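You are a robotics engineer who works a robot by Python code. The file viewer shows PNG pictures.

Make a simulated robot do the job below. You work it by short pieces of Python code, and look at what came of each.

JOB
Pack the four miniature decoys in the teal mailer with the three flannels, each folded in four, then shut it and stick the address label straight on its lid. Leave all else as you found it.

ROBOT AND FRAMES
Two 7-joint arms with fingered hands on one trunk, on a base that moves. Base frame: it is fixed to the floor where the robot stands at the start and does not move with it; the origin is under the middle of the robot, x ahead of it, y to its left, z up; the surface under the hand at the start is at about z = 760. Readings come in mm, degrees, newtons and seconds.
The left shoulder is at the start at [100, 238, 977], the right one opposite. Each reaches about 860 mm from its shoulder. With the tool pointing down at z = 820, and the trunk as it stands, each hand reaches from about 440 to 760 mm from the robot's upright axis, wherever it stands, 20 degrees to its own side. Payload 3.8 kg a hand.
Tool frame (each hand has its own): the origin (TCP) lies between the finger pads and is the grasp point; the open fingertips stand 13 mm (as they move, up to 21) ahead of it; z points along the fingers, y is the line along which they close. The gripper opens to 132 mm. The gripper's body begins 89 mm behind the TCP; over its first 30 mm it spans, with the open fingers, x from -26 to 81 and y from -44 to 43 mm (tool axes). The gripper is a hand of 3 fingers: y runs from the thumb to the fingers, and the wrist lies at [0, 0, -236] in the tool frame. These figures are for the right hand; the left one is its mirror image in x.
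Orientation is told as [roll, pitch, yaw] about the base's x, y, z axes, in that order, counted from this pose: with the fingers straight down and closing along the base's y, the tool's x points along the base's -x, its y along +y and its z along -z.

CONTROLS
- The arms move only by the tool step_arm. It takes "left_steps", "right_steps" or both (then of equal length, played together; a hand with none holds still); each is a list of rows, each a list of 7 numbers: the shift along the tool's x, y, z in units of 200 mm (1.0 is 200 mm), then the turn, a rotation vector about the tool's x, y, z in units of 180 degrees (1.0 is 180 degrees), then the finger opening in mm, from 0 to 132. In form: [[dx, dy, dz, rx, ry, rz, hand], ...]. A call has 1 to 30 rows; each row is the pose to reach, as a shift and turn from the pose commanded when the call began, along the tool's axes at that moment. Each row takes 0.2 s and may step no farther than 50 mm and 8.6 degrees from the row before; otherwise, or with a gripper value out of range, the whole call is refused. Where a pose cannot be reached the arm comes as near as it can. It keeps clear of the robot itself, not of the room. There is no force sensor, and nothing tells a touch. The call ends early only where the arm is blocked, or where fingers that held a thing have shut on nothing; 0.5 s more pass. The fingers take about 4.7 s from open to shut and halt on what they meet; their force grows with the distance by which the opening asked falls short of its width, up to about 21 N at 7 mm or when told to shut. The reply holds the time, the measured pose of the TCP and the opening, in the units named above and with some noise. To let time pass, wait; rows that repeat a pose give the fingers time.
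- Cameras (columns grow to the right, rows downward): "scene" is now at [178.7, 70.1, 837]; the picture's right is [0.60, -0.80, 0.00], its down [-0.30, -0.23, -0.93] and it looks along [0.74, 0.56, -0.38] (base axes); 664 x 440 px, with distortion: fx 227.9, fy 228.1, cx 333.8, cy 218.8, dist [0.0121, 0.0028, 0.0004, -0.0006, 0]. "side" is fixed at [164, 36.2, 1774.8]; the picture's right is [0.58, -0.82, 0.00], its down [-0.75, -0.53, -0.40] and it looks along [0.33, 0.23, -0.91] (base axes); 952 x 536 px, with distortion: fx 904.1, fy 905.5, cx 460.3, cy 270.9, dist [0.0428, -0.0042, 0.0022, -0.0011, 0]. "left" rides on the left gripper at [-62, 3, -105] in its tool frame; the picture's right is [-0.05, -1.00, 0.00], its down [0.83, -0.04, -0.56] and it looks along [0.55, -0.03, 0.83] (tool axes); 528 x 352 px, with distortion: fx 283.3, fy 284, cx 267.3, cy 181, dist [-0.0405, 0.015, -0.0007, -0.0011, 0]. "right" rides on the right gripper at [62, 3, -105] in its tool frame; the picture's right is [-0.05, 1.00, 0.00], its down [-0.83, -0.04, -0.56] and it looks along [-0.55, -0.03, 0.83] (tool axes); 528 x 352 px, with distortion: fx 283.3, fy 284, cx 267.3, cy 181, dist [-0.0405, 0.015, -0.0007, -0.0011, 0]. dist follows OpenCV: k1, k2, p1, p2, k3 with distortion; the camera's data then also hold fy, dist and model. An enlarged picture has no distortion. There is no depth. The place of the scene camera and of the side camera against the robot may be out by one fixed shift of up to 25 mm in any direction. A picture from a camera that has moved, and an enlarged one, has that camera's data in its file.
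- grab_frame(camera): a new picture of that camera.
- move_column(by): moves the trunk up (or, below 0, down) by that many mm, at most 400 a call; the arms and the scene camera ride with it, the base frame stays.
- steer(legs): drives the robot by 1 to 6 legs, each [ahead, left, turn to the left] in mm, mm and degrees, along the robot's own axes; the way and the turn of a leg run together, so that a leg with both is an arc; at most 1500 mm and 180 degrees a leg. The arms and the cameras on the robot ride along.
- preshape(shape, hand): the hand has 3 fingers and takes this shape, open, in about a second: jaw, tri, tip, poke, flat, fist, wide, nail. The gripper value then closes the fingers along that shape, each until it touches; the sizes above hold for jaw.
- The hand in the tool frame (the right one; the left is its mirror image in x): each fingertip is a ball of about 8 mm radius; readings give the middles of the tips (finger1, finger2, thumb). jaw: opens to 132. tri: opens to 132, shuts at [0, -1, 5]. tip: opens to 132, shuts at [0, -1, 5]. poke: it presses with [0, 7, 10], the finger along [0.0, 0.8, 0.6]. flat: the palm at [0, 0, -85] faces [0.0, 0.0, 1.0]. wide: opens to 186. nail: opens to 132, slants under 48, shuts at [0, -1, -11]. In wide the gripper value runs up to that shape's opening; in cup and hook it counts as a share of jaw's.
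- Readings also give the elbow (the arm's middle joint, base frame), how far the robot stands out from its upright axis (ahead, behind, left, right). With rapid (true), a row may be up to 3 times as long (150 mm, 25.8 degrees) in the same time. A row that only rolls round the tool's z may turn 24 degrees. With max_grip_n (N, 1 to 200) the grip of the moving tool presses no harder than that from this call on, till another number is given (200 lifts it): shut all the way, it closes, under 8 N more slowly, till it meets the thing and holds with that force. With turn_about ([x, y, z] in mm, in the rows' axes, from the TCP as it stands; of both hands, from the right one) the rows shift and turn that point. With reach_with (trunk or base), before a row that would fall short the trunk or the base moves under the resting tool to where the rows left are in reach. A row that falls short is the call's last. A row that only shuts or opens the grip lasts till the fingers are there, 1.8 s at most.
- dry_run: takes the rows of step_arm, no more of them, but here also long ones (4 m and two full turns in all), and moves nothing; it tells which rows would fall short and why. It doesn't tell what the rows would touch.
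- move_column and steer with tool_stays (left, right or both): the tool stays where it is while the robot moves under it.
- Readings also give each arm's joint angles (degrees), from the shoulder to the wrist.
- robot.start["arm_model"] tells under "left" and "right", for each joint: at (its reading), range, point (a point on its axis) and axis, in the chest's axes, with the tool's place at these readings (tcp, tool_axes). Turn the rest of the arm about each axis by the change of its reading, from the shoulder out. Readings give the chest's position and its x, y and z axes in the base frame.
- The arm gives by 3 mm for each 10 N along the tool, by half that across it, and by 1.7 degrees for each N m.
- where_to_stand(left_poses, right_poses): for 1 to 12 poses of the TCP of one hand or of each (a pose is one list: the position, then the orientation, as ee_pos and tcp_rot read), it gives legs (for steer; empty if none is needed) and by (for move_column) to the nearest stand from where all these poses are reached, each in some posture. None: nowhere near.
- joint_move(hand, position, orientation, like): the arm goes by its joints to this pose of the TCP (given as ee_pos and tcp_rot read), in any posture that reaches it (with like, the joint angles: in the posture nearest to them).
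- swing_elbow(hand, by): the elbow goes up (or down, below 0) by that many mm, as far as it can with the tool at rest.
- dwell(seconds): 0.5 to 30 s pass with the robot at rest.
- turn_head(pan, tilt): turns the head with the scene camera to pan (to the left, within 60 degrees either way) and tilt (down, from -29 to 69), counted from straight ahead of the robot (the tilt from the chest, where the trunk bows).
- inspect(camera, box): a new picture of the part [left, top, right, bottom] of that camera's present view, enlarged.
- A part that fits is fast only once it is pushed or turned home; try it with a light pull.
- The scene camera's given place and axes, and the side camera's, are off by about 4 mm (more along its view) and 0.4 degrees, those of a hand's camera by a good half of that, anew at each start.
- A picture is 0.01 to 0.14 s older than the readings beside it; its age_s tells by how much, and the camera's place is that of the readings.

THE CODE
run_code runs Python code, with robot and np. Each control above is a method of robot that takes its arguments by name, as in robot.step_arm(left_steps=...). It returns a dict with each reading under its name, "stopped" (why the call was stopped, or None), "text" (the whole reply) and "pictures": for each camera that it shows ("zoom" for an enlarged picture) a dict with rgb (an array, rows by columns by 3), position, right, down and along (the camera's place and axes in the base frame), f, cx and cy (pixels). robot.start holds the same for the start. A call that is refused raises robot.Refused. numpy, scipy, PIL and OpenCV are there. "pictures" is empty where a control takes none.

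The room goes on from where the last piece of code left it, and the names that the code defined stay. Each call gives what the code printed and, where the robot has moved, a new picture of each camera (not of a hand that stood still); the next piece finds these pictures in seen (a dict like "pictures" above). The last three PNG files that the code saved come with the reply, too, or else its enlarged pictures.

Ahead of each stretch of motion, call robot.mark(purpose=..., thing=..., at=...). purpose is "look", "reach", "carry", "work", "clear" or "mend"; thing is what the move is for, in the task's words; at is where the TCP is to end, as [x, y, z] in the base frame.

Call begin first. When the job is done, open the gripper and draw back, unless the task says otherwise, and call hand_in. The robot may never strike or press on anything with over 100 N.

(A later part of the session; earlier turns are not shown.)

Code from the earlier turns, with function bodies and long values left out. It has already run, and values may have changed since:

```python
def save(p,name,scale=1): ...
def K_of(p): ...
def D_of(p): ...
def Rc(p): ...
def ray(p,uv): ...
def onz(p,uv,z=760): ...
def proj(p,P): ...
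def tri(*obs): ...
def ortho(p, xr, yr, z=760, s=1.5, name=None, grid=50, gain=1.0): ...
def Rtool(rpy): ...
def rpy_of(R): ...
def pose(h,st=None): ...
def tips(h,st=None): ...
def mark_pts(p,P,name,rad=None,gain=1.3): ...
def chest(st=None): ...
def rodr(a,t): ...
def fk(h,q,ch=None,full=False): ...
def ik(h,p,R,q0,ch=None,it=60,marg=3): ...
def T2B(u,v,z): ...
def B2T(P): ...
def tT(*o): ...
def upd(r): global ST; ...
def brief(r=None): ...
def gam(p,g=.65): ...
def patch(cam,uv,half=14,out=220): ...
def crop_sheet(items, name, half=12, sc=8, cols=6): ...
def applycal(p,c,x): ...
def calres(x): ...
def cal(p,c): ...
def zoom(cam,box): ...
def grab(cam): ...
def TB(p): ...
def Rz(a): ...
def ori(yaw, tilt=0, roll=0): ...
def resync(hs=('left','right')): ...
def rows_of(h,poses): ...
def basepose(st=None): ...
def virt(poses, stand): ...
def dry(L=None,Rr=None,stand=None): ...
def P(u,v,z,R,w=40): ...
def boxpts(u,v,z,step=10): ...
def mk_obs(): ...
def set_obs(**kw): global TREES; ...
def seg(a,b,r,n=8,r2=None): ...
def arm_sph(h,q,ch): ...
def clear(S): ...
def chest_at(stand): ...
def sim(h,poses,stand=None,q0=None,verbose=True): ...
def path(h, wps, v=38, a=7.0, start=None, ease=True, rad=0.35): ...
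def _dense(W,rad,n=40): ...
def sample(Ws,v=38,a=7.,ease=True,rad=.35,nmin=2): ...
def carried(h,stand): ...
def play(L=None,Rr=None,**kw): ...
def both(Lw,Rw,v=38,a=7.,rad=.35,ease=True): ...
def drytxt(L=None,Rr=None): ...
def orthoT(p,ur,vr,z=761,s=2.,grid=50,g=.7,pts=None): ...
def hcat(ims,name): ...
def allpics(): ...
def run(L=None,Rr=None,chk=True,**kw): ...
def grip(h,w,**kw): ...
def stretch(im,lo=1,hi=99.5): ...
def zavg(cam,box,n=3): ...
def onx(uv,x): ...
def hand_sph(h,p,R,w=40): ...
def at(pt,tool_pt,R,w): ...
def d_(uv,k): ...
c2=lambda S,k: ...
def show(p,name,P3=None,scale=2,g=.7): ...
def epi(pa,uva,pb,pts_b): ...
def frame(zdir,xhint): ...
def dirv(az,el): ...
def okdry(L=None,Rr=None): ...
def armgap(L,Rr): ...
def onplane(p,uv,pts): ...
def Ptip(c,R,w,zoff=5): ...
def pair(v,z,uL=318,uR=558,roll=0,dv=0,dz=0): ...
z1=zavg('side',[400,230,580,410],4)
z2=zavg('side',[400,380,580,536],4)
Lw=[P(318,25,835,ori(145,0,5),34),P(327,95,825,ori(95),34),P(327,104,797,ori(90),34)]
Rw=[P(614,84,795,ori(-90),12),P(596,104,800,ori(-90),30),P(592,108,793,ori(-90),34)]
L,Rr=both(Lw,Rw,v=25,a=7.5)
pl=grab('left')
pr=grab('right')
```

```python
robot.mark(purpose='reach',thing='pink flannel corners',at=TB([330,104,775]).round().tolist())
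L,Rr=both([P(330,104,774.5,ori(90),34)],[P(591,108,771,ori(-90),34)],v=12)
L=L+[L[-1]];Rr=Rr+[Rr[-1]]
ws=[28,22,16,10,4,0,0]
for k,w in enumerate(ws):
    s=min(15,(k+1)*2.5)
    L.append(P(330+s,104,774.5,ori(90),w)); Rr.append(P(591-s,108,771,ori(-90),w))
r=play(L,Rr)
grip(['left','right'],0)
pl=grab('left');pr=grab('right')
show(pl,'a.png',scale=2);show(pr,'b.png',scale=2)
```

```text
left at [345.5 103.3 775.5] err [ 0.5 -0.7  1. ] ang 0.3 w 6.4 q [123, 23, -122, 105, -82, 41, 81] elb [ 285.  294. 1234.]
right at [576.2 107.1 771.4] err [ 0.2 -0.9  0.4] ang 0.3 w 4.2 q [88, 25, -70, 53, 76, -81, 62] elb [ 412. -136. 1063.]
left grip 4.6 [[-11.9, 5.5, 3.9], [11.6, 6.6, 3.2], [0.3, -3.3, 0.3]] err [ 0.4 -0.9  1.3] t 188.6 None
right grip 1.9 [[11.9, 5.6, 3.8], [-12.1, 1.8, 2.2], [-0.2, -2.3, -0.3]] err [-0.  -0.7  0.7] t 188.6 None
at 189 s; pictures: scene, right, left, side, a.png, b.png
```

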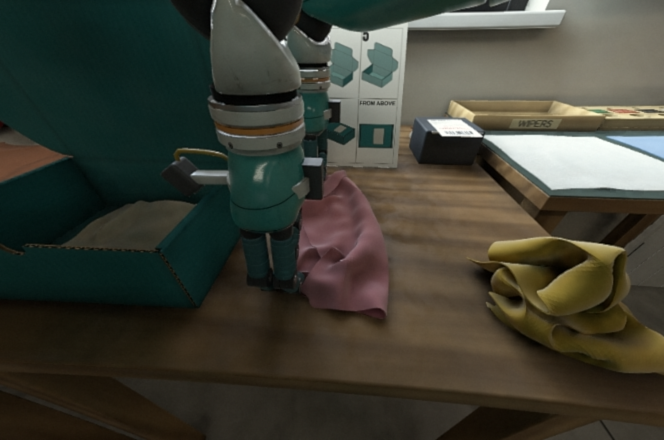

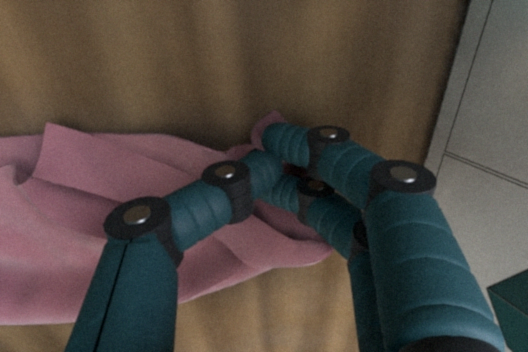

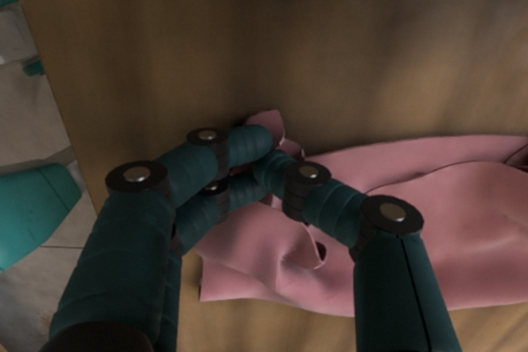

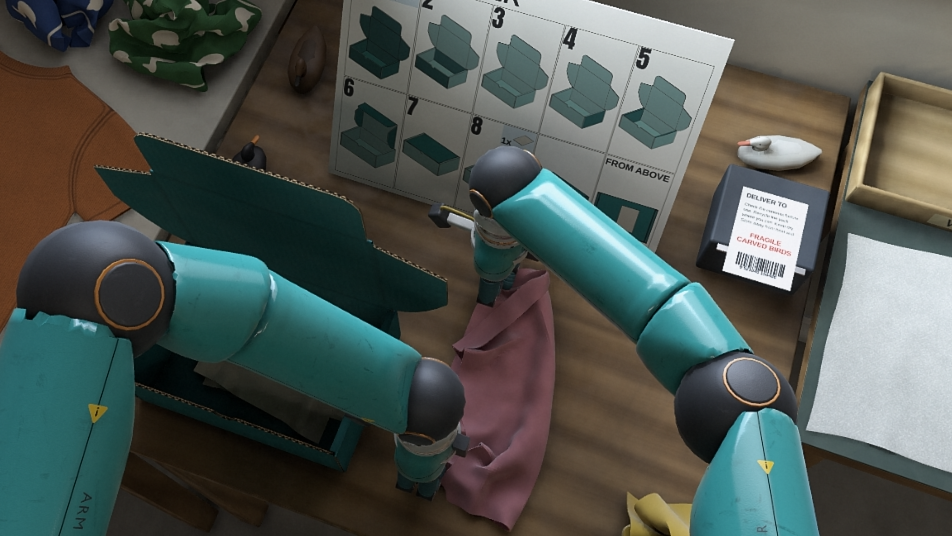

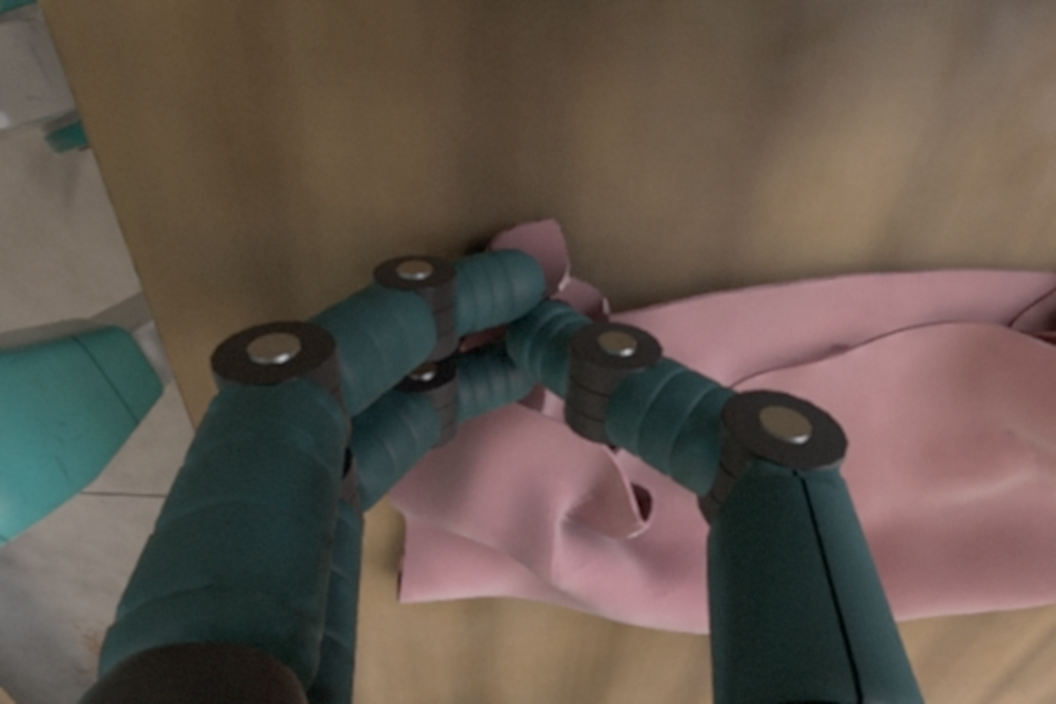

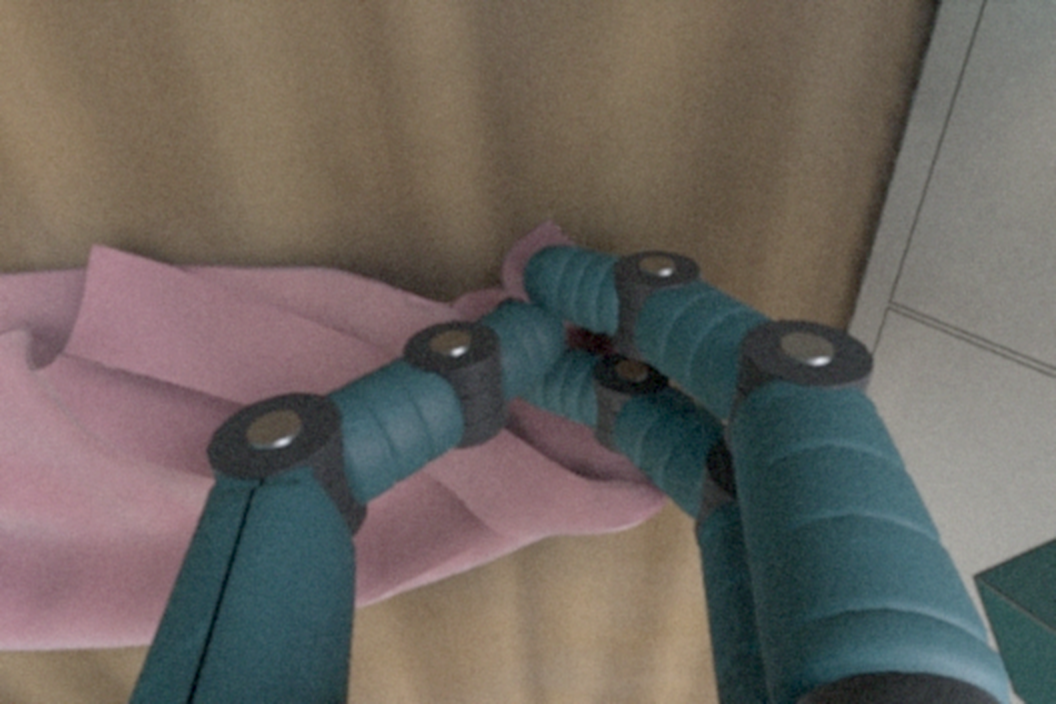

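```python
robot.mark(purpose='work',thing='pink flannel (lift to hang for the first fold)',at=TB([335,95,1020]).round().tolist())
Lw=[P(344,102,810,ori(90),0),P(338,95,900,ori(90),0),P(335,95,1020,ori(90),0)]
Rw=[P(576,106,806,ori(-90),0),P(574,95,897,ori(-90),0),P(572,95,1017,ori(-90),0)]
L,Rr=both(Lw,Rw,v=30)
armgap(L,Rr)
r=run(L,Rr)
```

```text
arm gap (113, 0) pinch distance [232, 232, 234, 235, 236, 236, 237, 237, 237, 237]
left ikerr 0.3 head 172 qend [ 144.   41. -104.  111.  -55.   65.   67.] {'hbox': (43, 0)}
right ikerr 0.2 head 273 qend [ 106.   36.  -61.   63.   88. -103.   66.] {}
left at [ 335.2   94.9 1020.8] err [ 0.2 -0.1  0.8] ang 0.1 w 0.0 q [144, 41, -104, 111, -55, 65, 68] elb [ 206.  340. 1369.]
right at [ 572.4   94.4 1017.2] err [ 0.4 -0.6  0.2] ang 0.2 w 0.0 q [106, 36, -62, 63, 88, -103, 66] elb [ 429. -160. 1188.]
at 191 s; pictures: scene, right, left, side
```

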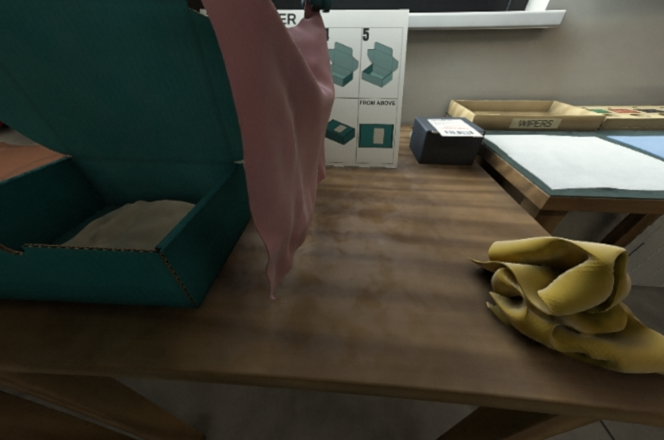

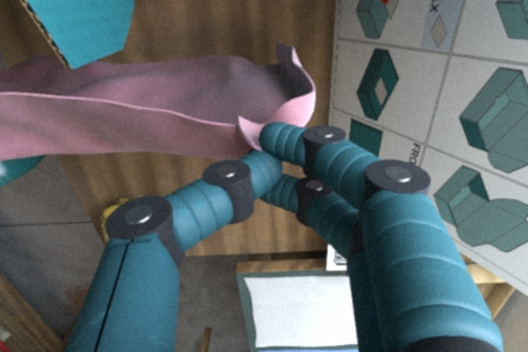

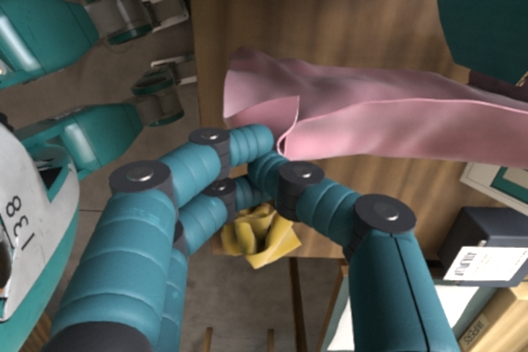

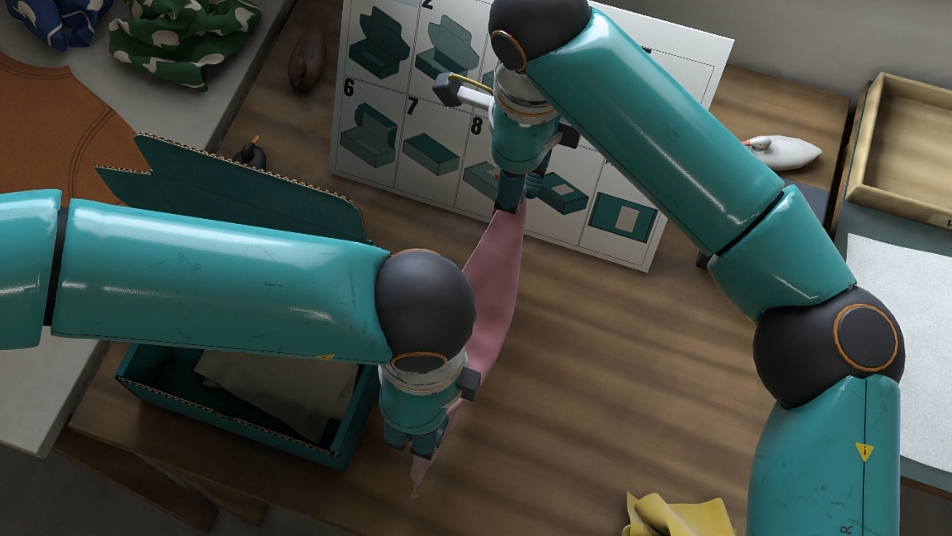

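```python
z1=zavg('right',[150,10,360,190],4)
z2=zavg('left',[190,20,400,190],4)
z3=zavg('scene',[160,0,400,320],4)
hcat([gam(z1,.8)],'a.png');hcat([gam(z2,.8)],'b.png');hcat([gam(z3,.55)],'c.png')
print(tips('left'),tips('right'))
```

```text
[[ 291.49087081  188.95621543 1016.79180305]
 [ 299.81188155  166.55025747 1018.59564003]
 [ 299.79801547  178.8720856  1020.60122203]] [[ 529.85424027  251.58458843 1012.82793865]
 [ 532.56830081  228.07631574 1014.88098292]
 [ 526.33114621  238.50711116 1017.49563577]]
at 193 s; pictures: a.png, b.png, c.png
```

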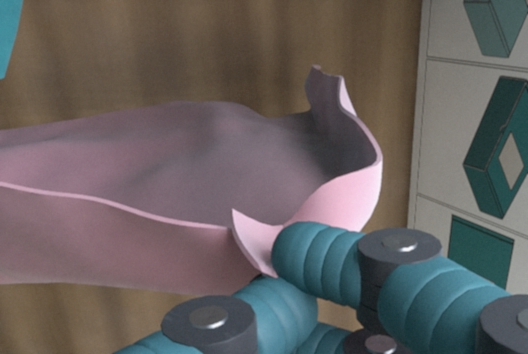

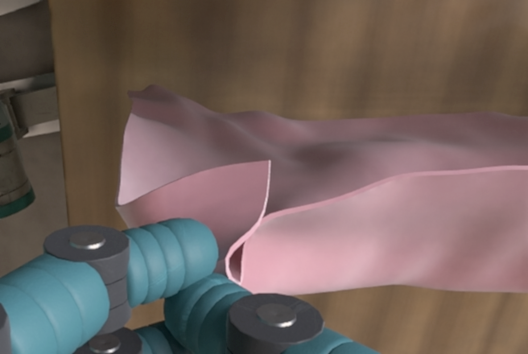

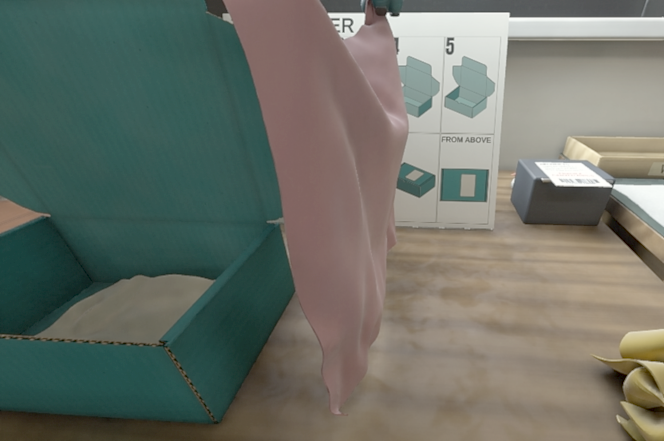

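```python
pl=grab('left');pr=grab('right');pc=grab('scene');ps=grab('side')
print('near bottom corner',tT((z3,(336,414)),(ps,(413,497))),tT((z3,(336,414)),(z2,(130,92))))
print('far bottom corner',tT((z3,(395,243)),(z1,(316,67))))
# top edge: sample by intersecting with plane v=const guess via epipolar
for uv in [(270,215),(400,173),(520,167)]:
    print([B2T(onz(z2,uv,z)).round(0).tolist() for z in (1010,990,970,950)])
for uv in [(230,227),(120,207),(0,185)]:
    print([B2T(onz(z1,uv,z)).round(0).tolist() for z in (1010,990,970,950)])
show(pl,'a.png',scale=2);show(pr,'b.png',scale=2)
```

```text
near bottom corner (array([305., 105., 784.]), [4.6, 4.6]) (array([296.,  95., 802.]), [0.5, 0.5])
far bottom corner (array([594., 100., 761.]), [9.6, 9.6])
[[348.0, 113.0, 1010.0], [351.0, 105.0, 990.0], [354.0, 97.0, 970.0], [357.0, 89.0, 950.0]]
[[374.0, 124.0, 1010.0], [381.0, 117.0, 990.0], [388.0, 111.0, 970.0], [396.0, 105.0, 950.0]]
[[398.0, 126.0, 1010.0], [410.0, 121.0, 990.0], [421.0, 115.0, 970.0], [432.0, 109.0, 950.0]]
[[562.0, 112.0, 1010.0], [559.0, 104.0, 990.0], [557.0, 96.0, 970.0], [554.0, 88.0, 950.0]]
[[539.0, 118.0, 1010.0], [532.0, 111.0, 990.0], [526.0, 104.0, 970.0], [519.0, 97.0, 950.0]]
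[[515.0, 124.0, 1010.0], [504.0, 118.0, 990.0], [493.0, 112.0, 970.0], [483.0, 106.0, 950.0]]
at 193 s; pictures: a.png, b.png
```

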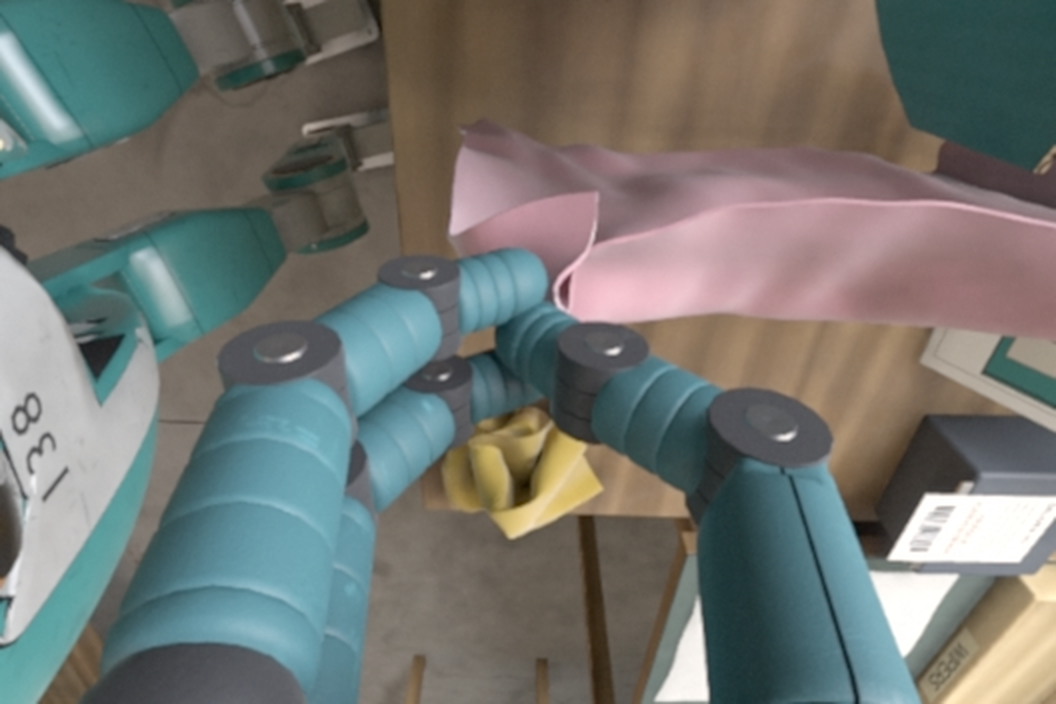

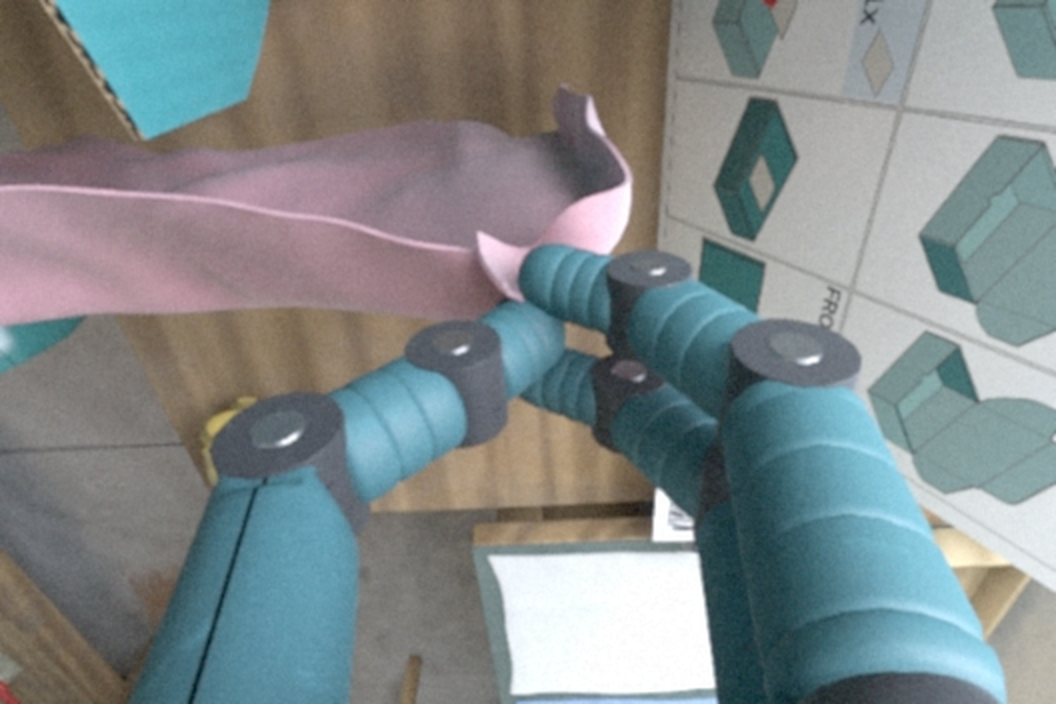

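```python
robot.mark(purpose='work',thing='pink flannel (first fold)',at=TB([333,-45,872]).round().tolist())
def LR(v,z,ul=333,ur=583): return P(ul,v,z,ori(90),0),P(ur,v,z-3,ori(-90),0)
wp=[LR(108,1016),LR(92,995),LR(20,930),LR(-45,872)]
L,Rr=both([a for a,b in wp],[b for a,b in wp],v=20)
armgap(L,Rr)
r=run(L,Rr)
ps=grab('side');pl=grab('left');pr=grab('right')
orthoT(ps,(250,720),(-160,260),z=763,s=1.8).save('a.png')
hcat([np.array(orthoT(pl,(250,660),(-120,200),z=763,s=2)),np.array(orthoT(pr,(250,660),(-120,200),z=763,s=2))],'b.png')
```

```text
arm gap (130, 0) pinch distance [245, 250, 250, 250, 250, 250, 250, 250, 250, 250, 250, 250, 250]
left ikerr 0.1 head 166 qend [ 135.    9. -108.   95.  -63.   52.   82.] {}
right ikerr 0.3 head 314 qend [ 85.  55. -63.  83.  83. -89.  62.] {}
left at [333.  -45.1 871.9] err [-0.  -0.1 -0.1] ang 0.3 w 0.0 q [135, 9, -108, 94, -63, 52, 82] elb [ 272.  192. 1280.]
right at [582.5 -44.9 869.4] err [-0.5  0.1  0.4] ang 0.3 w 0.0 q [85, 55, -63, 83, 83, -89, 62] elb [ 419. -295. 1114.]
at 196 s; pictures: scene, right, left, side, a.png, b.png
```

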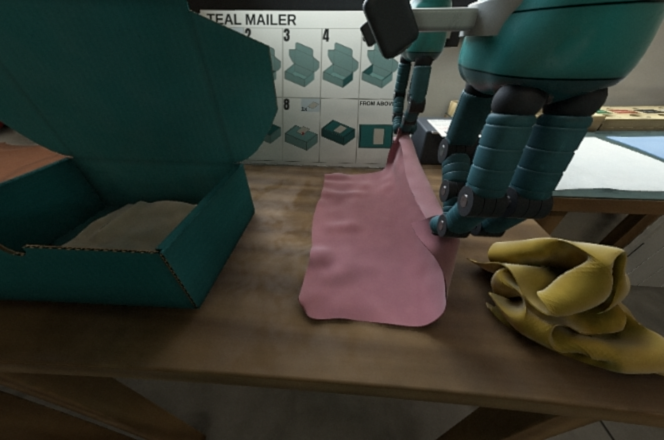

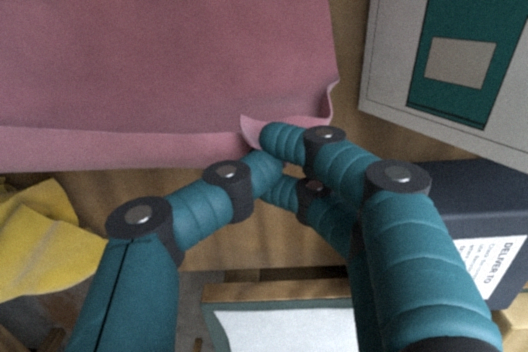

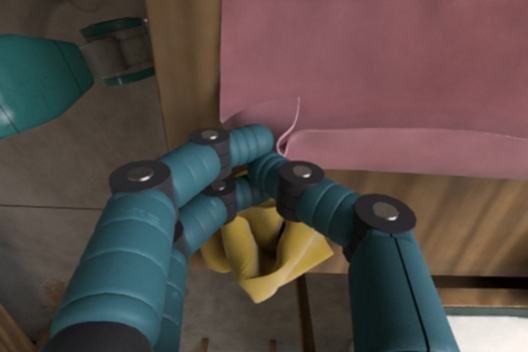

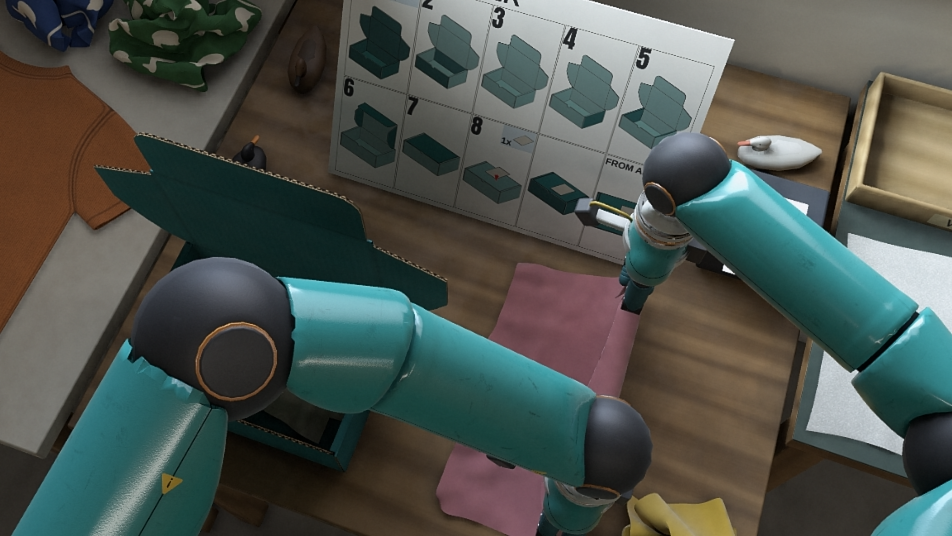

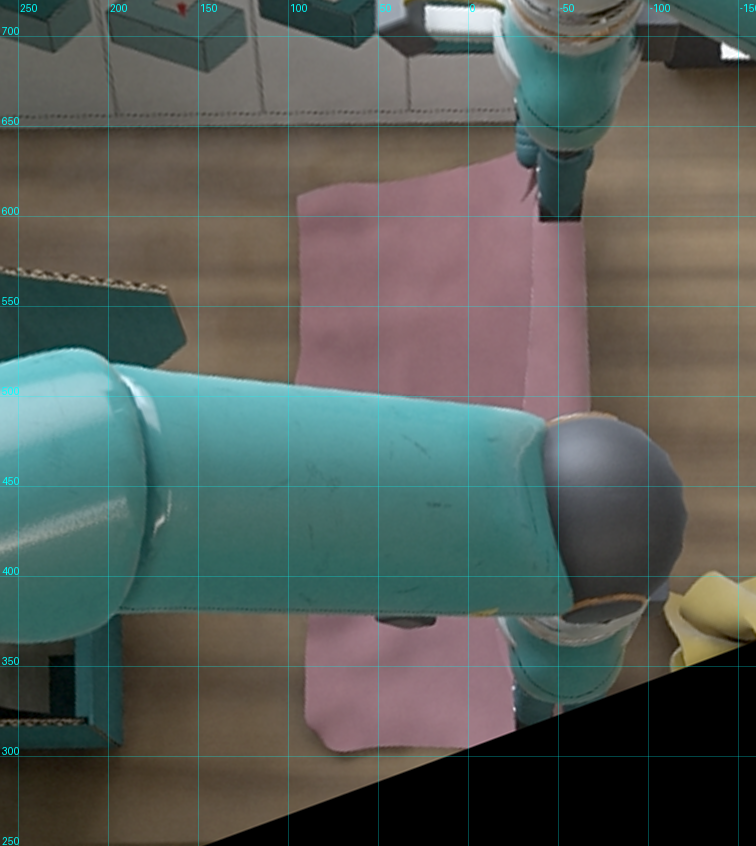

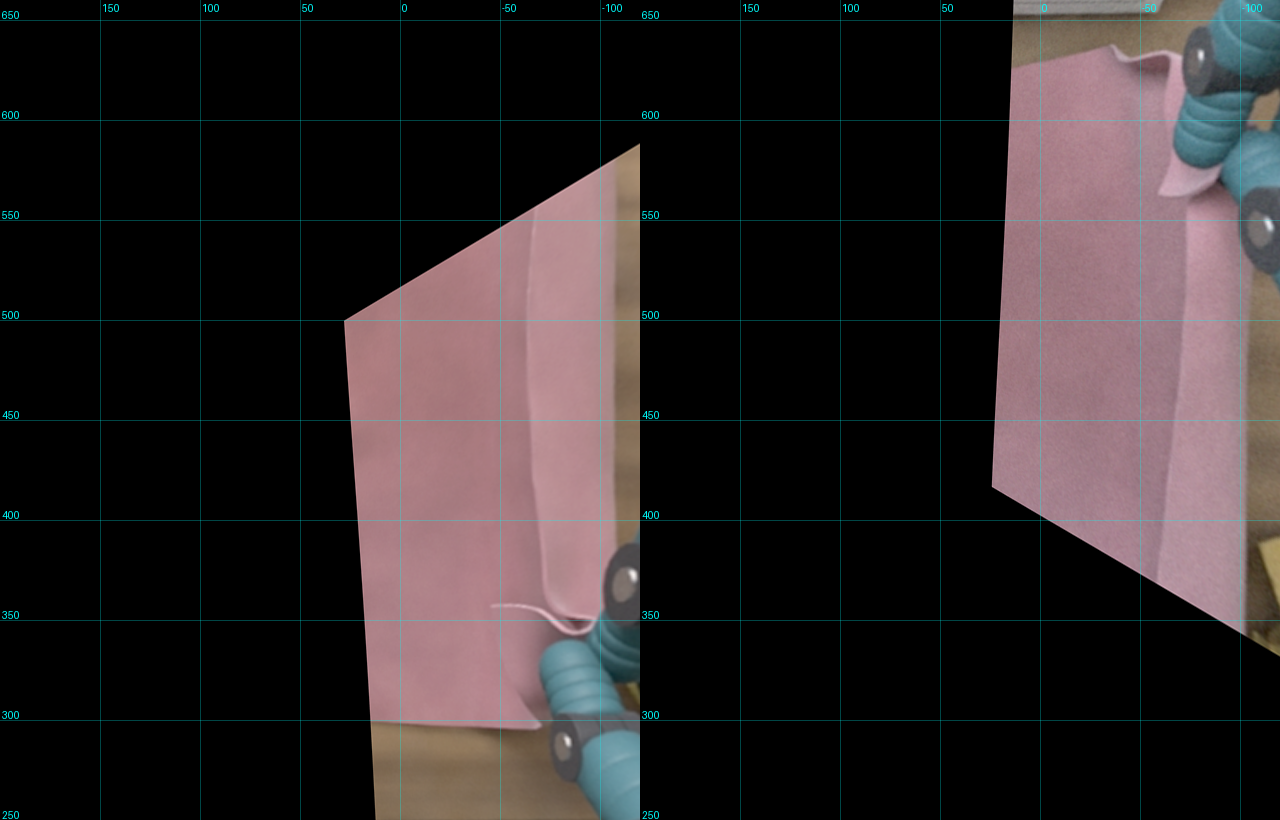

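```python
robot.mark(purpose='work',thing='pink flannel (first fold)',at=TB([333,72,783]).round().tolist())
wp=[LR(-10,862),LR(35,830),LR(62,797),LR(72,783)]
L,Rr=both([a for a,b in wp],[b for a,b in wp],v=20)
r=run(L,Rr)
ps=grab('side');pl=grab('left');pr=grab('right')
orthoT(ps,(250,720),(-160,260),z=763,s=1.8).save('a.png')
show(pl,'b.png',scale=2);show(pr,'c.png',scale=2)
```

```text
left ikerr 0.3 head 177 qend [ 127.   18. -123.  105.  -78.   38.   84.] {}
right ikerr 0.2 head 293 qend [ 86.  32. -68.  59.  77. -82.  62.] {'hcard': (43, 8)}
left at [332.5  72.3 783.3] err [-0.5  0.3  0.3] ang 0.3 w 0.0 q [128, 18, -123, 105, -78, 38, 84] elb [ 285.  256. 1251.]
right at [582.9  72.4 779.9] err [-0.1  0.4 -0.1] ang 0.2 w 0.0 q [86, 32, -68, 60, 77, -82, 62] elb [ 419. -173. 1065.]
at 199 s; pictures: scene, right, left, side, a.png, b.png, c.png
```

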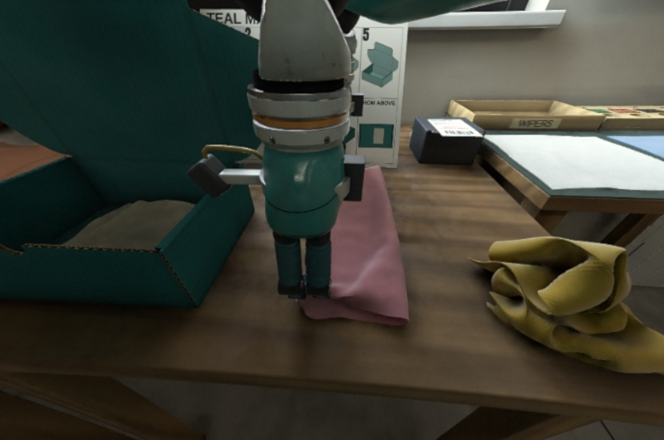

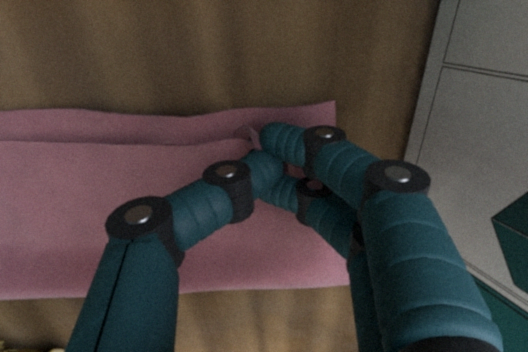

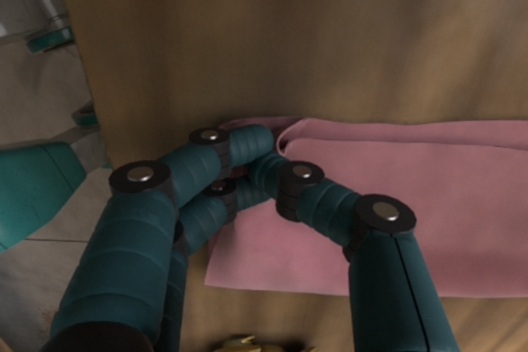

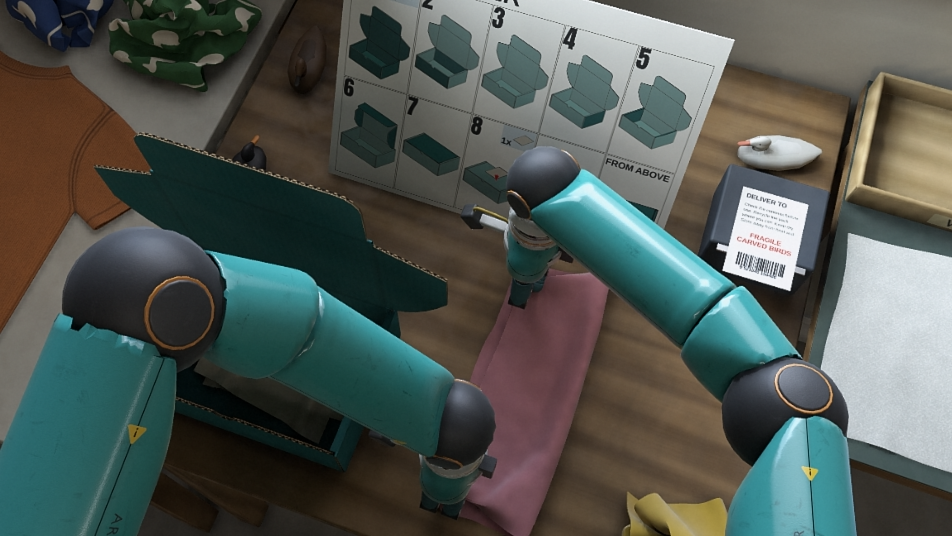

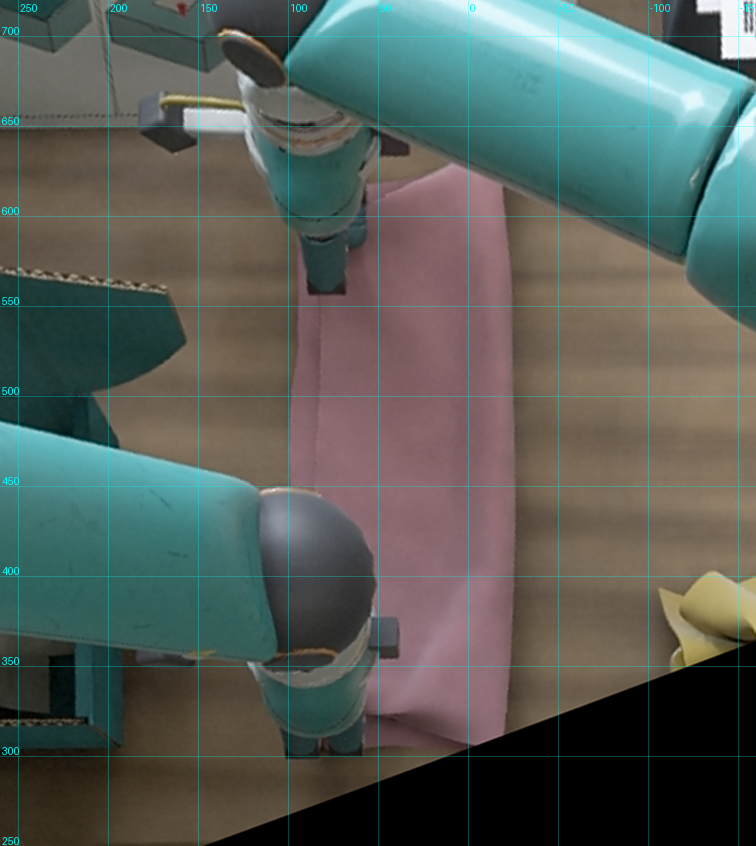

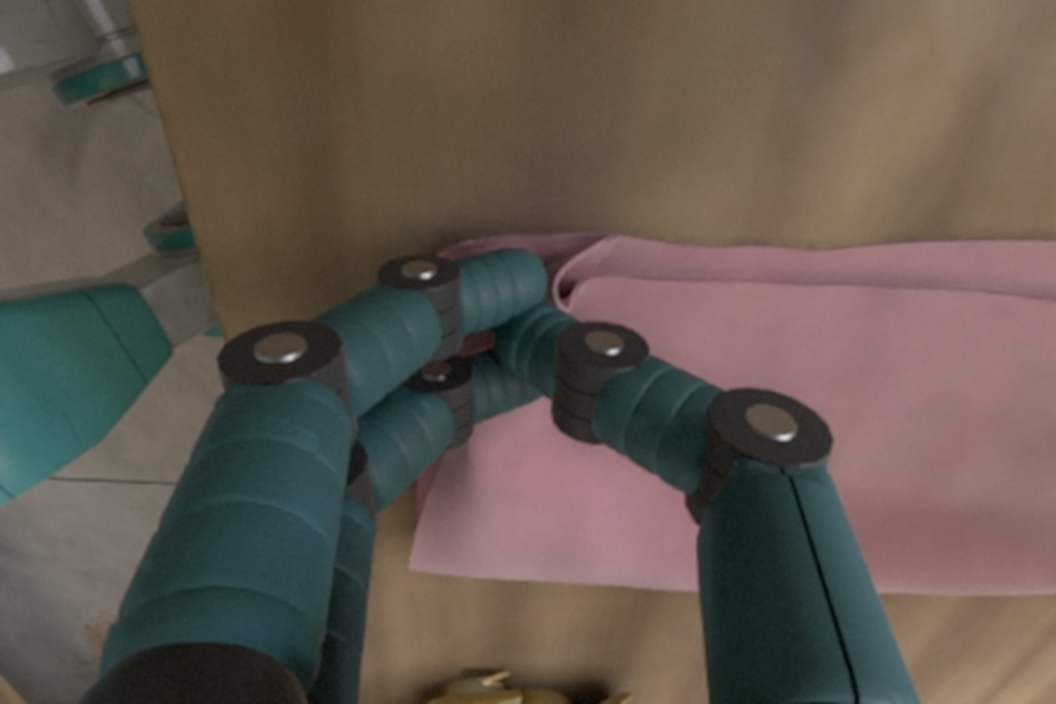

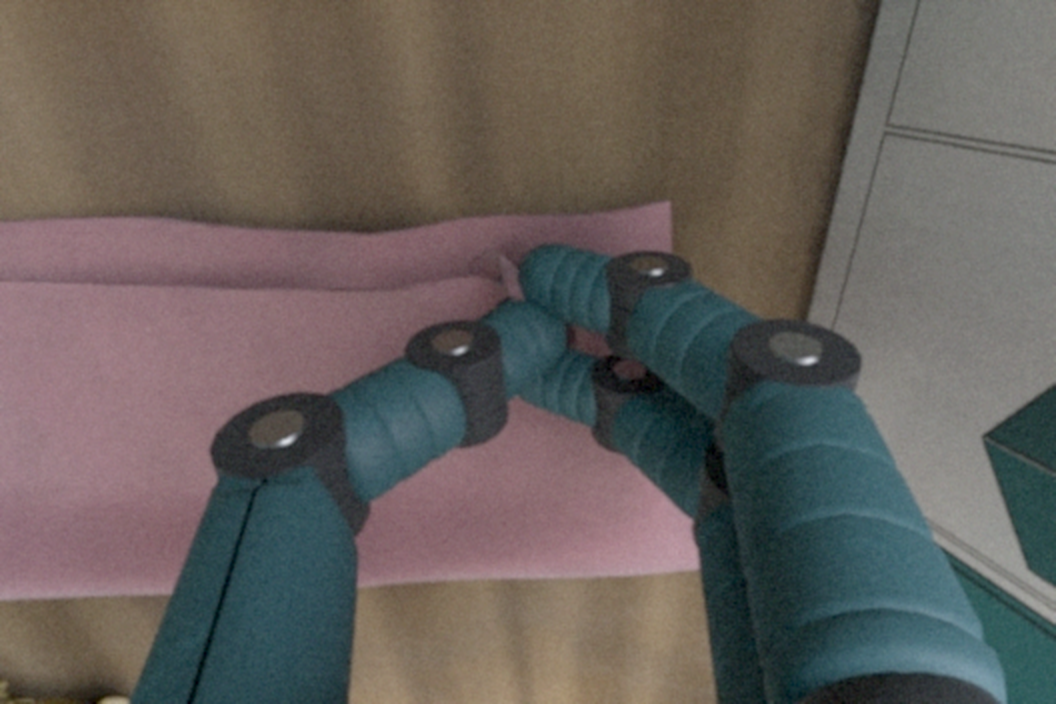

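```python
robot.mark(purpose='work',thing='pink flannel (match the edges of the first fold)',at=TB([349,83,780]).round().tolist())
wp=[LR(76,806,331,585),LR(83,803,331,585),LR(83,789,338,578),LR(83,780.5,351,565)]
L,Rr=both([a for a,b in wp],[b for a,b in wp],v=10)
print(len(L))
r=run(L,Rr)
z1=zavg('right',[150,60,390,220],3)
z2=zavg('left',[150,60,390,220],3)
hcat([gam(z2,.7),gam(z1,.7)],'a.png')
```

```text
8
left ikerr 0.1 head 179 qend [ 126.   19. -123.  102.  -76.   39.   79.] {}
right ikerr 0.1 head 290 qend [ 86.  32. -69.  63.  76. -82.  66.] {}
left at [350.2  83.  780.9] err [-0.8 -0.   0.4] ang 0.2 w 0.0 q [126, 19, -123, 102, -76, 39, 79] elb [ 286.  268. 1244.]
right at [565.2  82.8 777.9] err [ 0.2 -0.2  0.4] ang 0.3 w 0.0 q [86, 32, -70, 64, 77, -82, 66] elb [ 419. -173. 1065.]
at 201 s; pictures: scene, right, left, side, a.png
```

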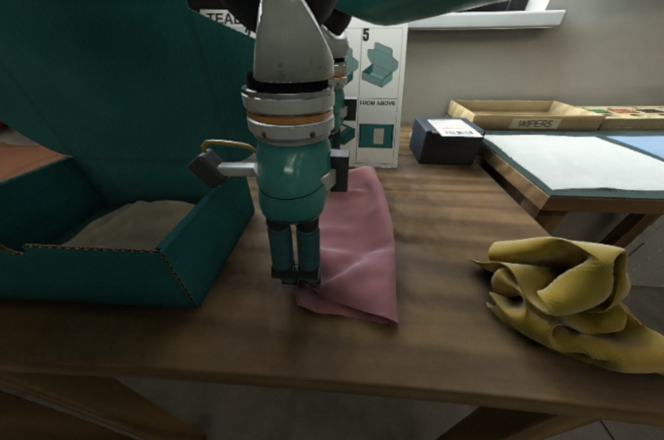

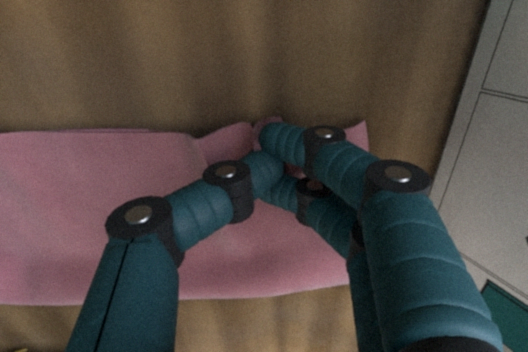

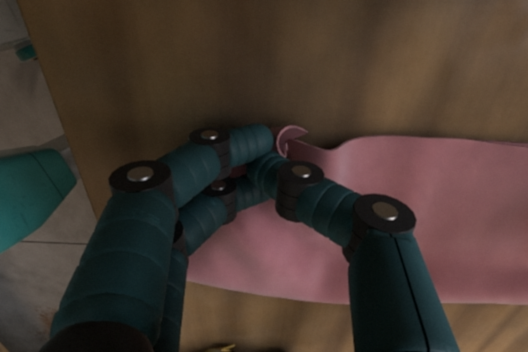

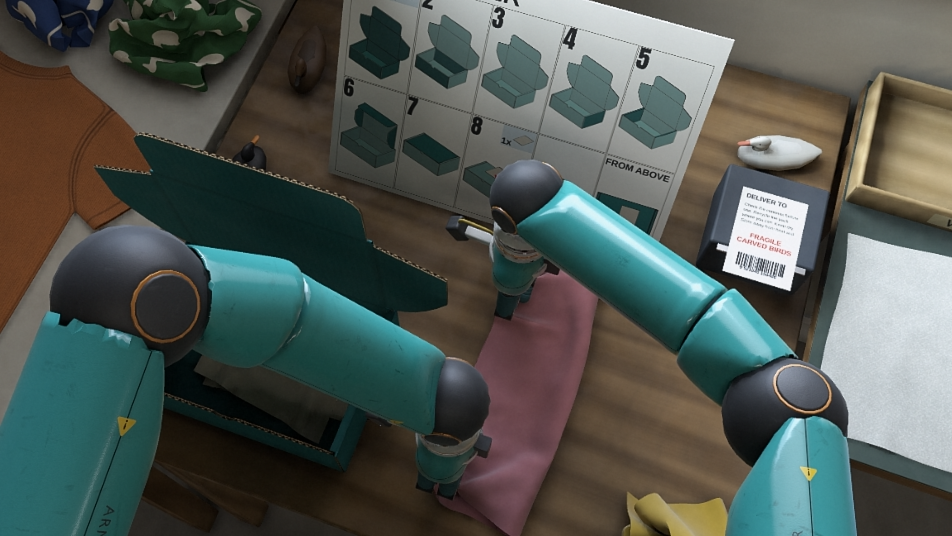

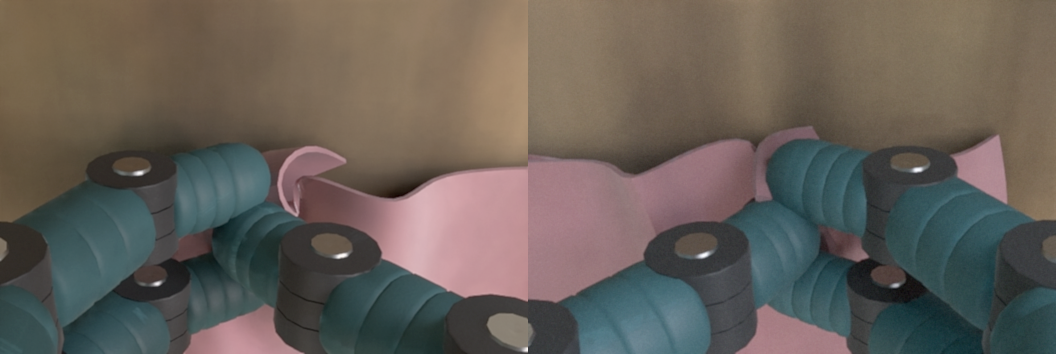

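```python
robot.mark(purpose='clear',thing='pink flannel',at=TB([320,83,800]).round().tolist())
L=[];Rr=[]
for ul,w in [(342,0),(333,0),(331,8),(328,14),(325,20),(322,26),(320,32),(319,36),(319,36)]:
    L.append(P(ul,83,779.5,ori(90),w)); Rr.append(P(916-ul,83,776,ori(-90),w))
st=[L[-1],Rr[-1]]
Lw=[st[0],P(316,83,815,ori(90),38),P(380,55,850,ori(90),44),P(455,36,830,ori(90),44)]
Rw=[st[1],P(598,83,812,ori(-90),38),P(585,0,880,ori(-75),36),P(500,-130,930,ori(-45),34)]
L2,R2=sample([Lw,Rw],35,7.,True,.35)
armgap(L+L2,Rr+R2)
sim('left',L+L2);sim('right',Rr+R2)
print(dry(L+L2,Rr+R2)['text'][:300])
```

```text
arm gap (41, 16) pinch distance [232, 250, 254, 260, 266, 272, 276, 278, 278, 280, 267, 245, 223, 202, 186, 179, 182, 193, 199]
left ikerr 0.3 head 167 qend [ 122.   13. -113.   73.  -62.   57.   57.] {'hlid': (18, 18)}
right ikerr 0.2 head 278 qend [ 82.  77. -59. 111.  92. -90.  25.] {'hcard': (18, 7)}
every row is in reach
left fingertips at the last pose, as now bent (base frame): [[421.0, 163.0, 826.0], [430.0, 140.0, 828.0], [430.0, 153.0, 830.0]]
right fingertips at the last pose, as now bent (base frame): [[509.0, 14.0, 926.0], [528.0, -1.0, 928.0], [516.0, 2.0, 930.0]]
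at 201 s; pictures: scene, side
```

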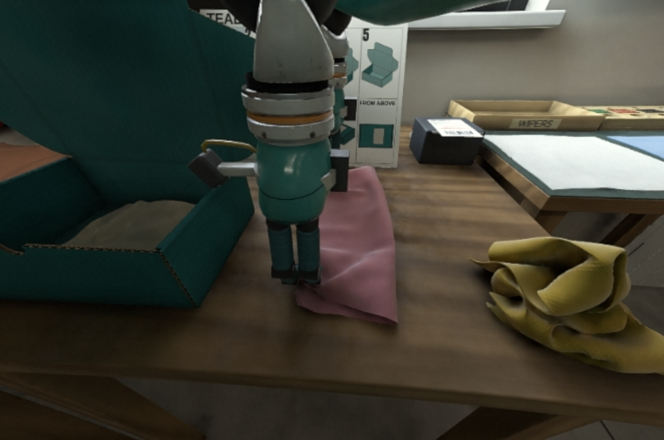

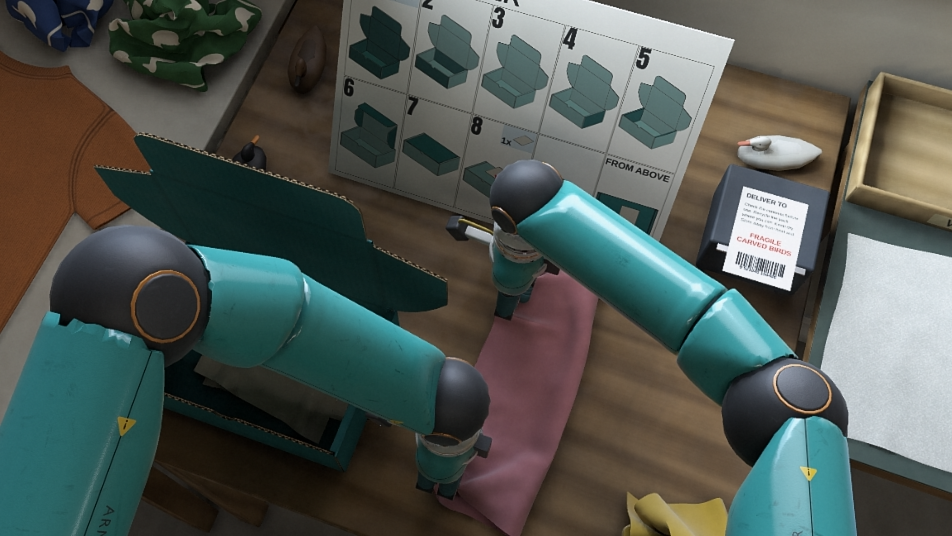

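```python
Lw=[st[0],P(316,83,815,ori(90),38),P(345,68,850,ori(90),44)]
Rw=[st[1],P(598,83,812,ori(-90),38),P(580,40,860,ori(-85),36)]
L2,R2=sample([Lw,Rw],30,7.,True,.35)
r=run(L+L2,Rr+R2)
ps=grab('side');pl=grab('left');pr=grab('right')
hcat([np.array(orthoT(p,(250,660),(-80,160),z=765,s=2.4)) for p in (pl,pr,ps)],'b.png')
```

```text
left ikerr 0.3 head 168 qend [ 133.   23. -117.  107.  -70.   45.   77.] {}
right ikerr 0.2 head 278 qend [ 90.  42. -66.  72.  82. -89.  60.] {'hcard': (18, 7)}
left at [345.4  67.9 850.5] err [ 0.4 -0.1  0.5] ang 0.2 w 43.7 q [133, 24, -117, 107, -70, 45, 78] elb [ 271.  275. 1289.]
right at [579.5  40.1 859.9] err [-0.5  0.1 -0.1] ang 0.2 w 35.4 q [90, 42, -66, 73, 82, -88, 61] elb [ 430. -219. 1108.]
at 204 s; pictures: scene, right, left, side, b.png
```

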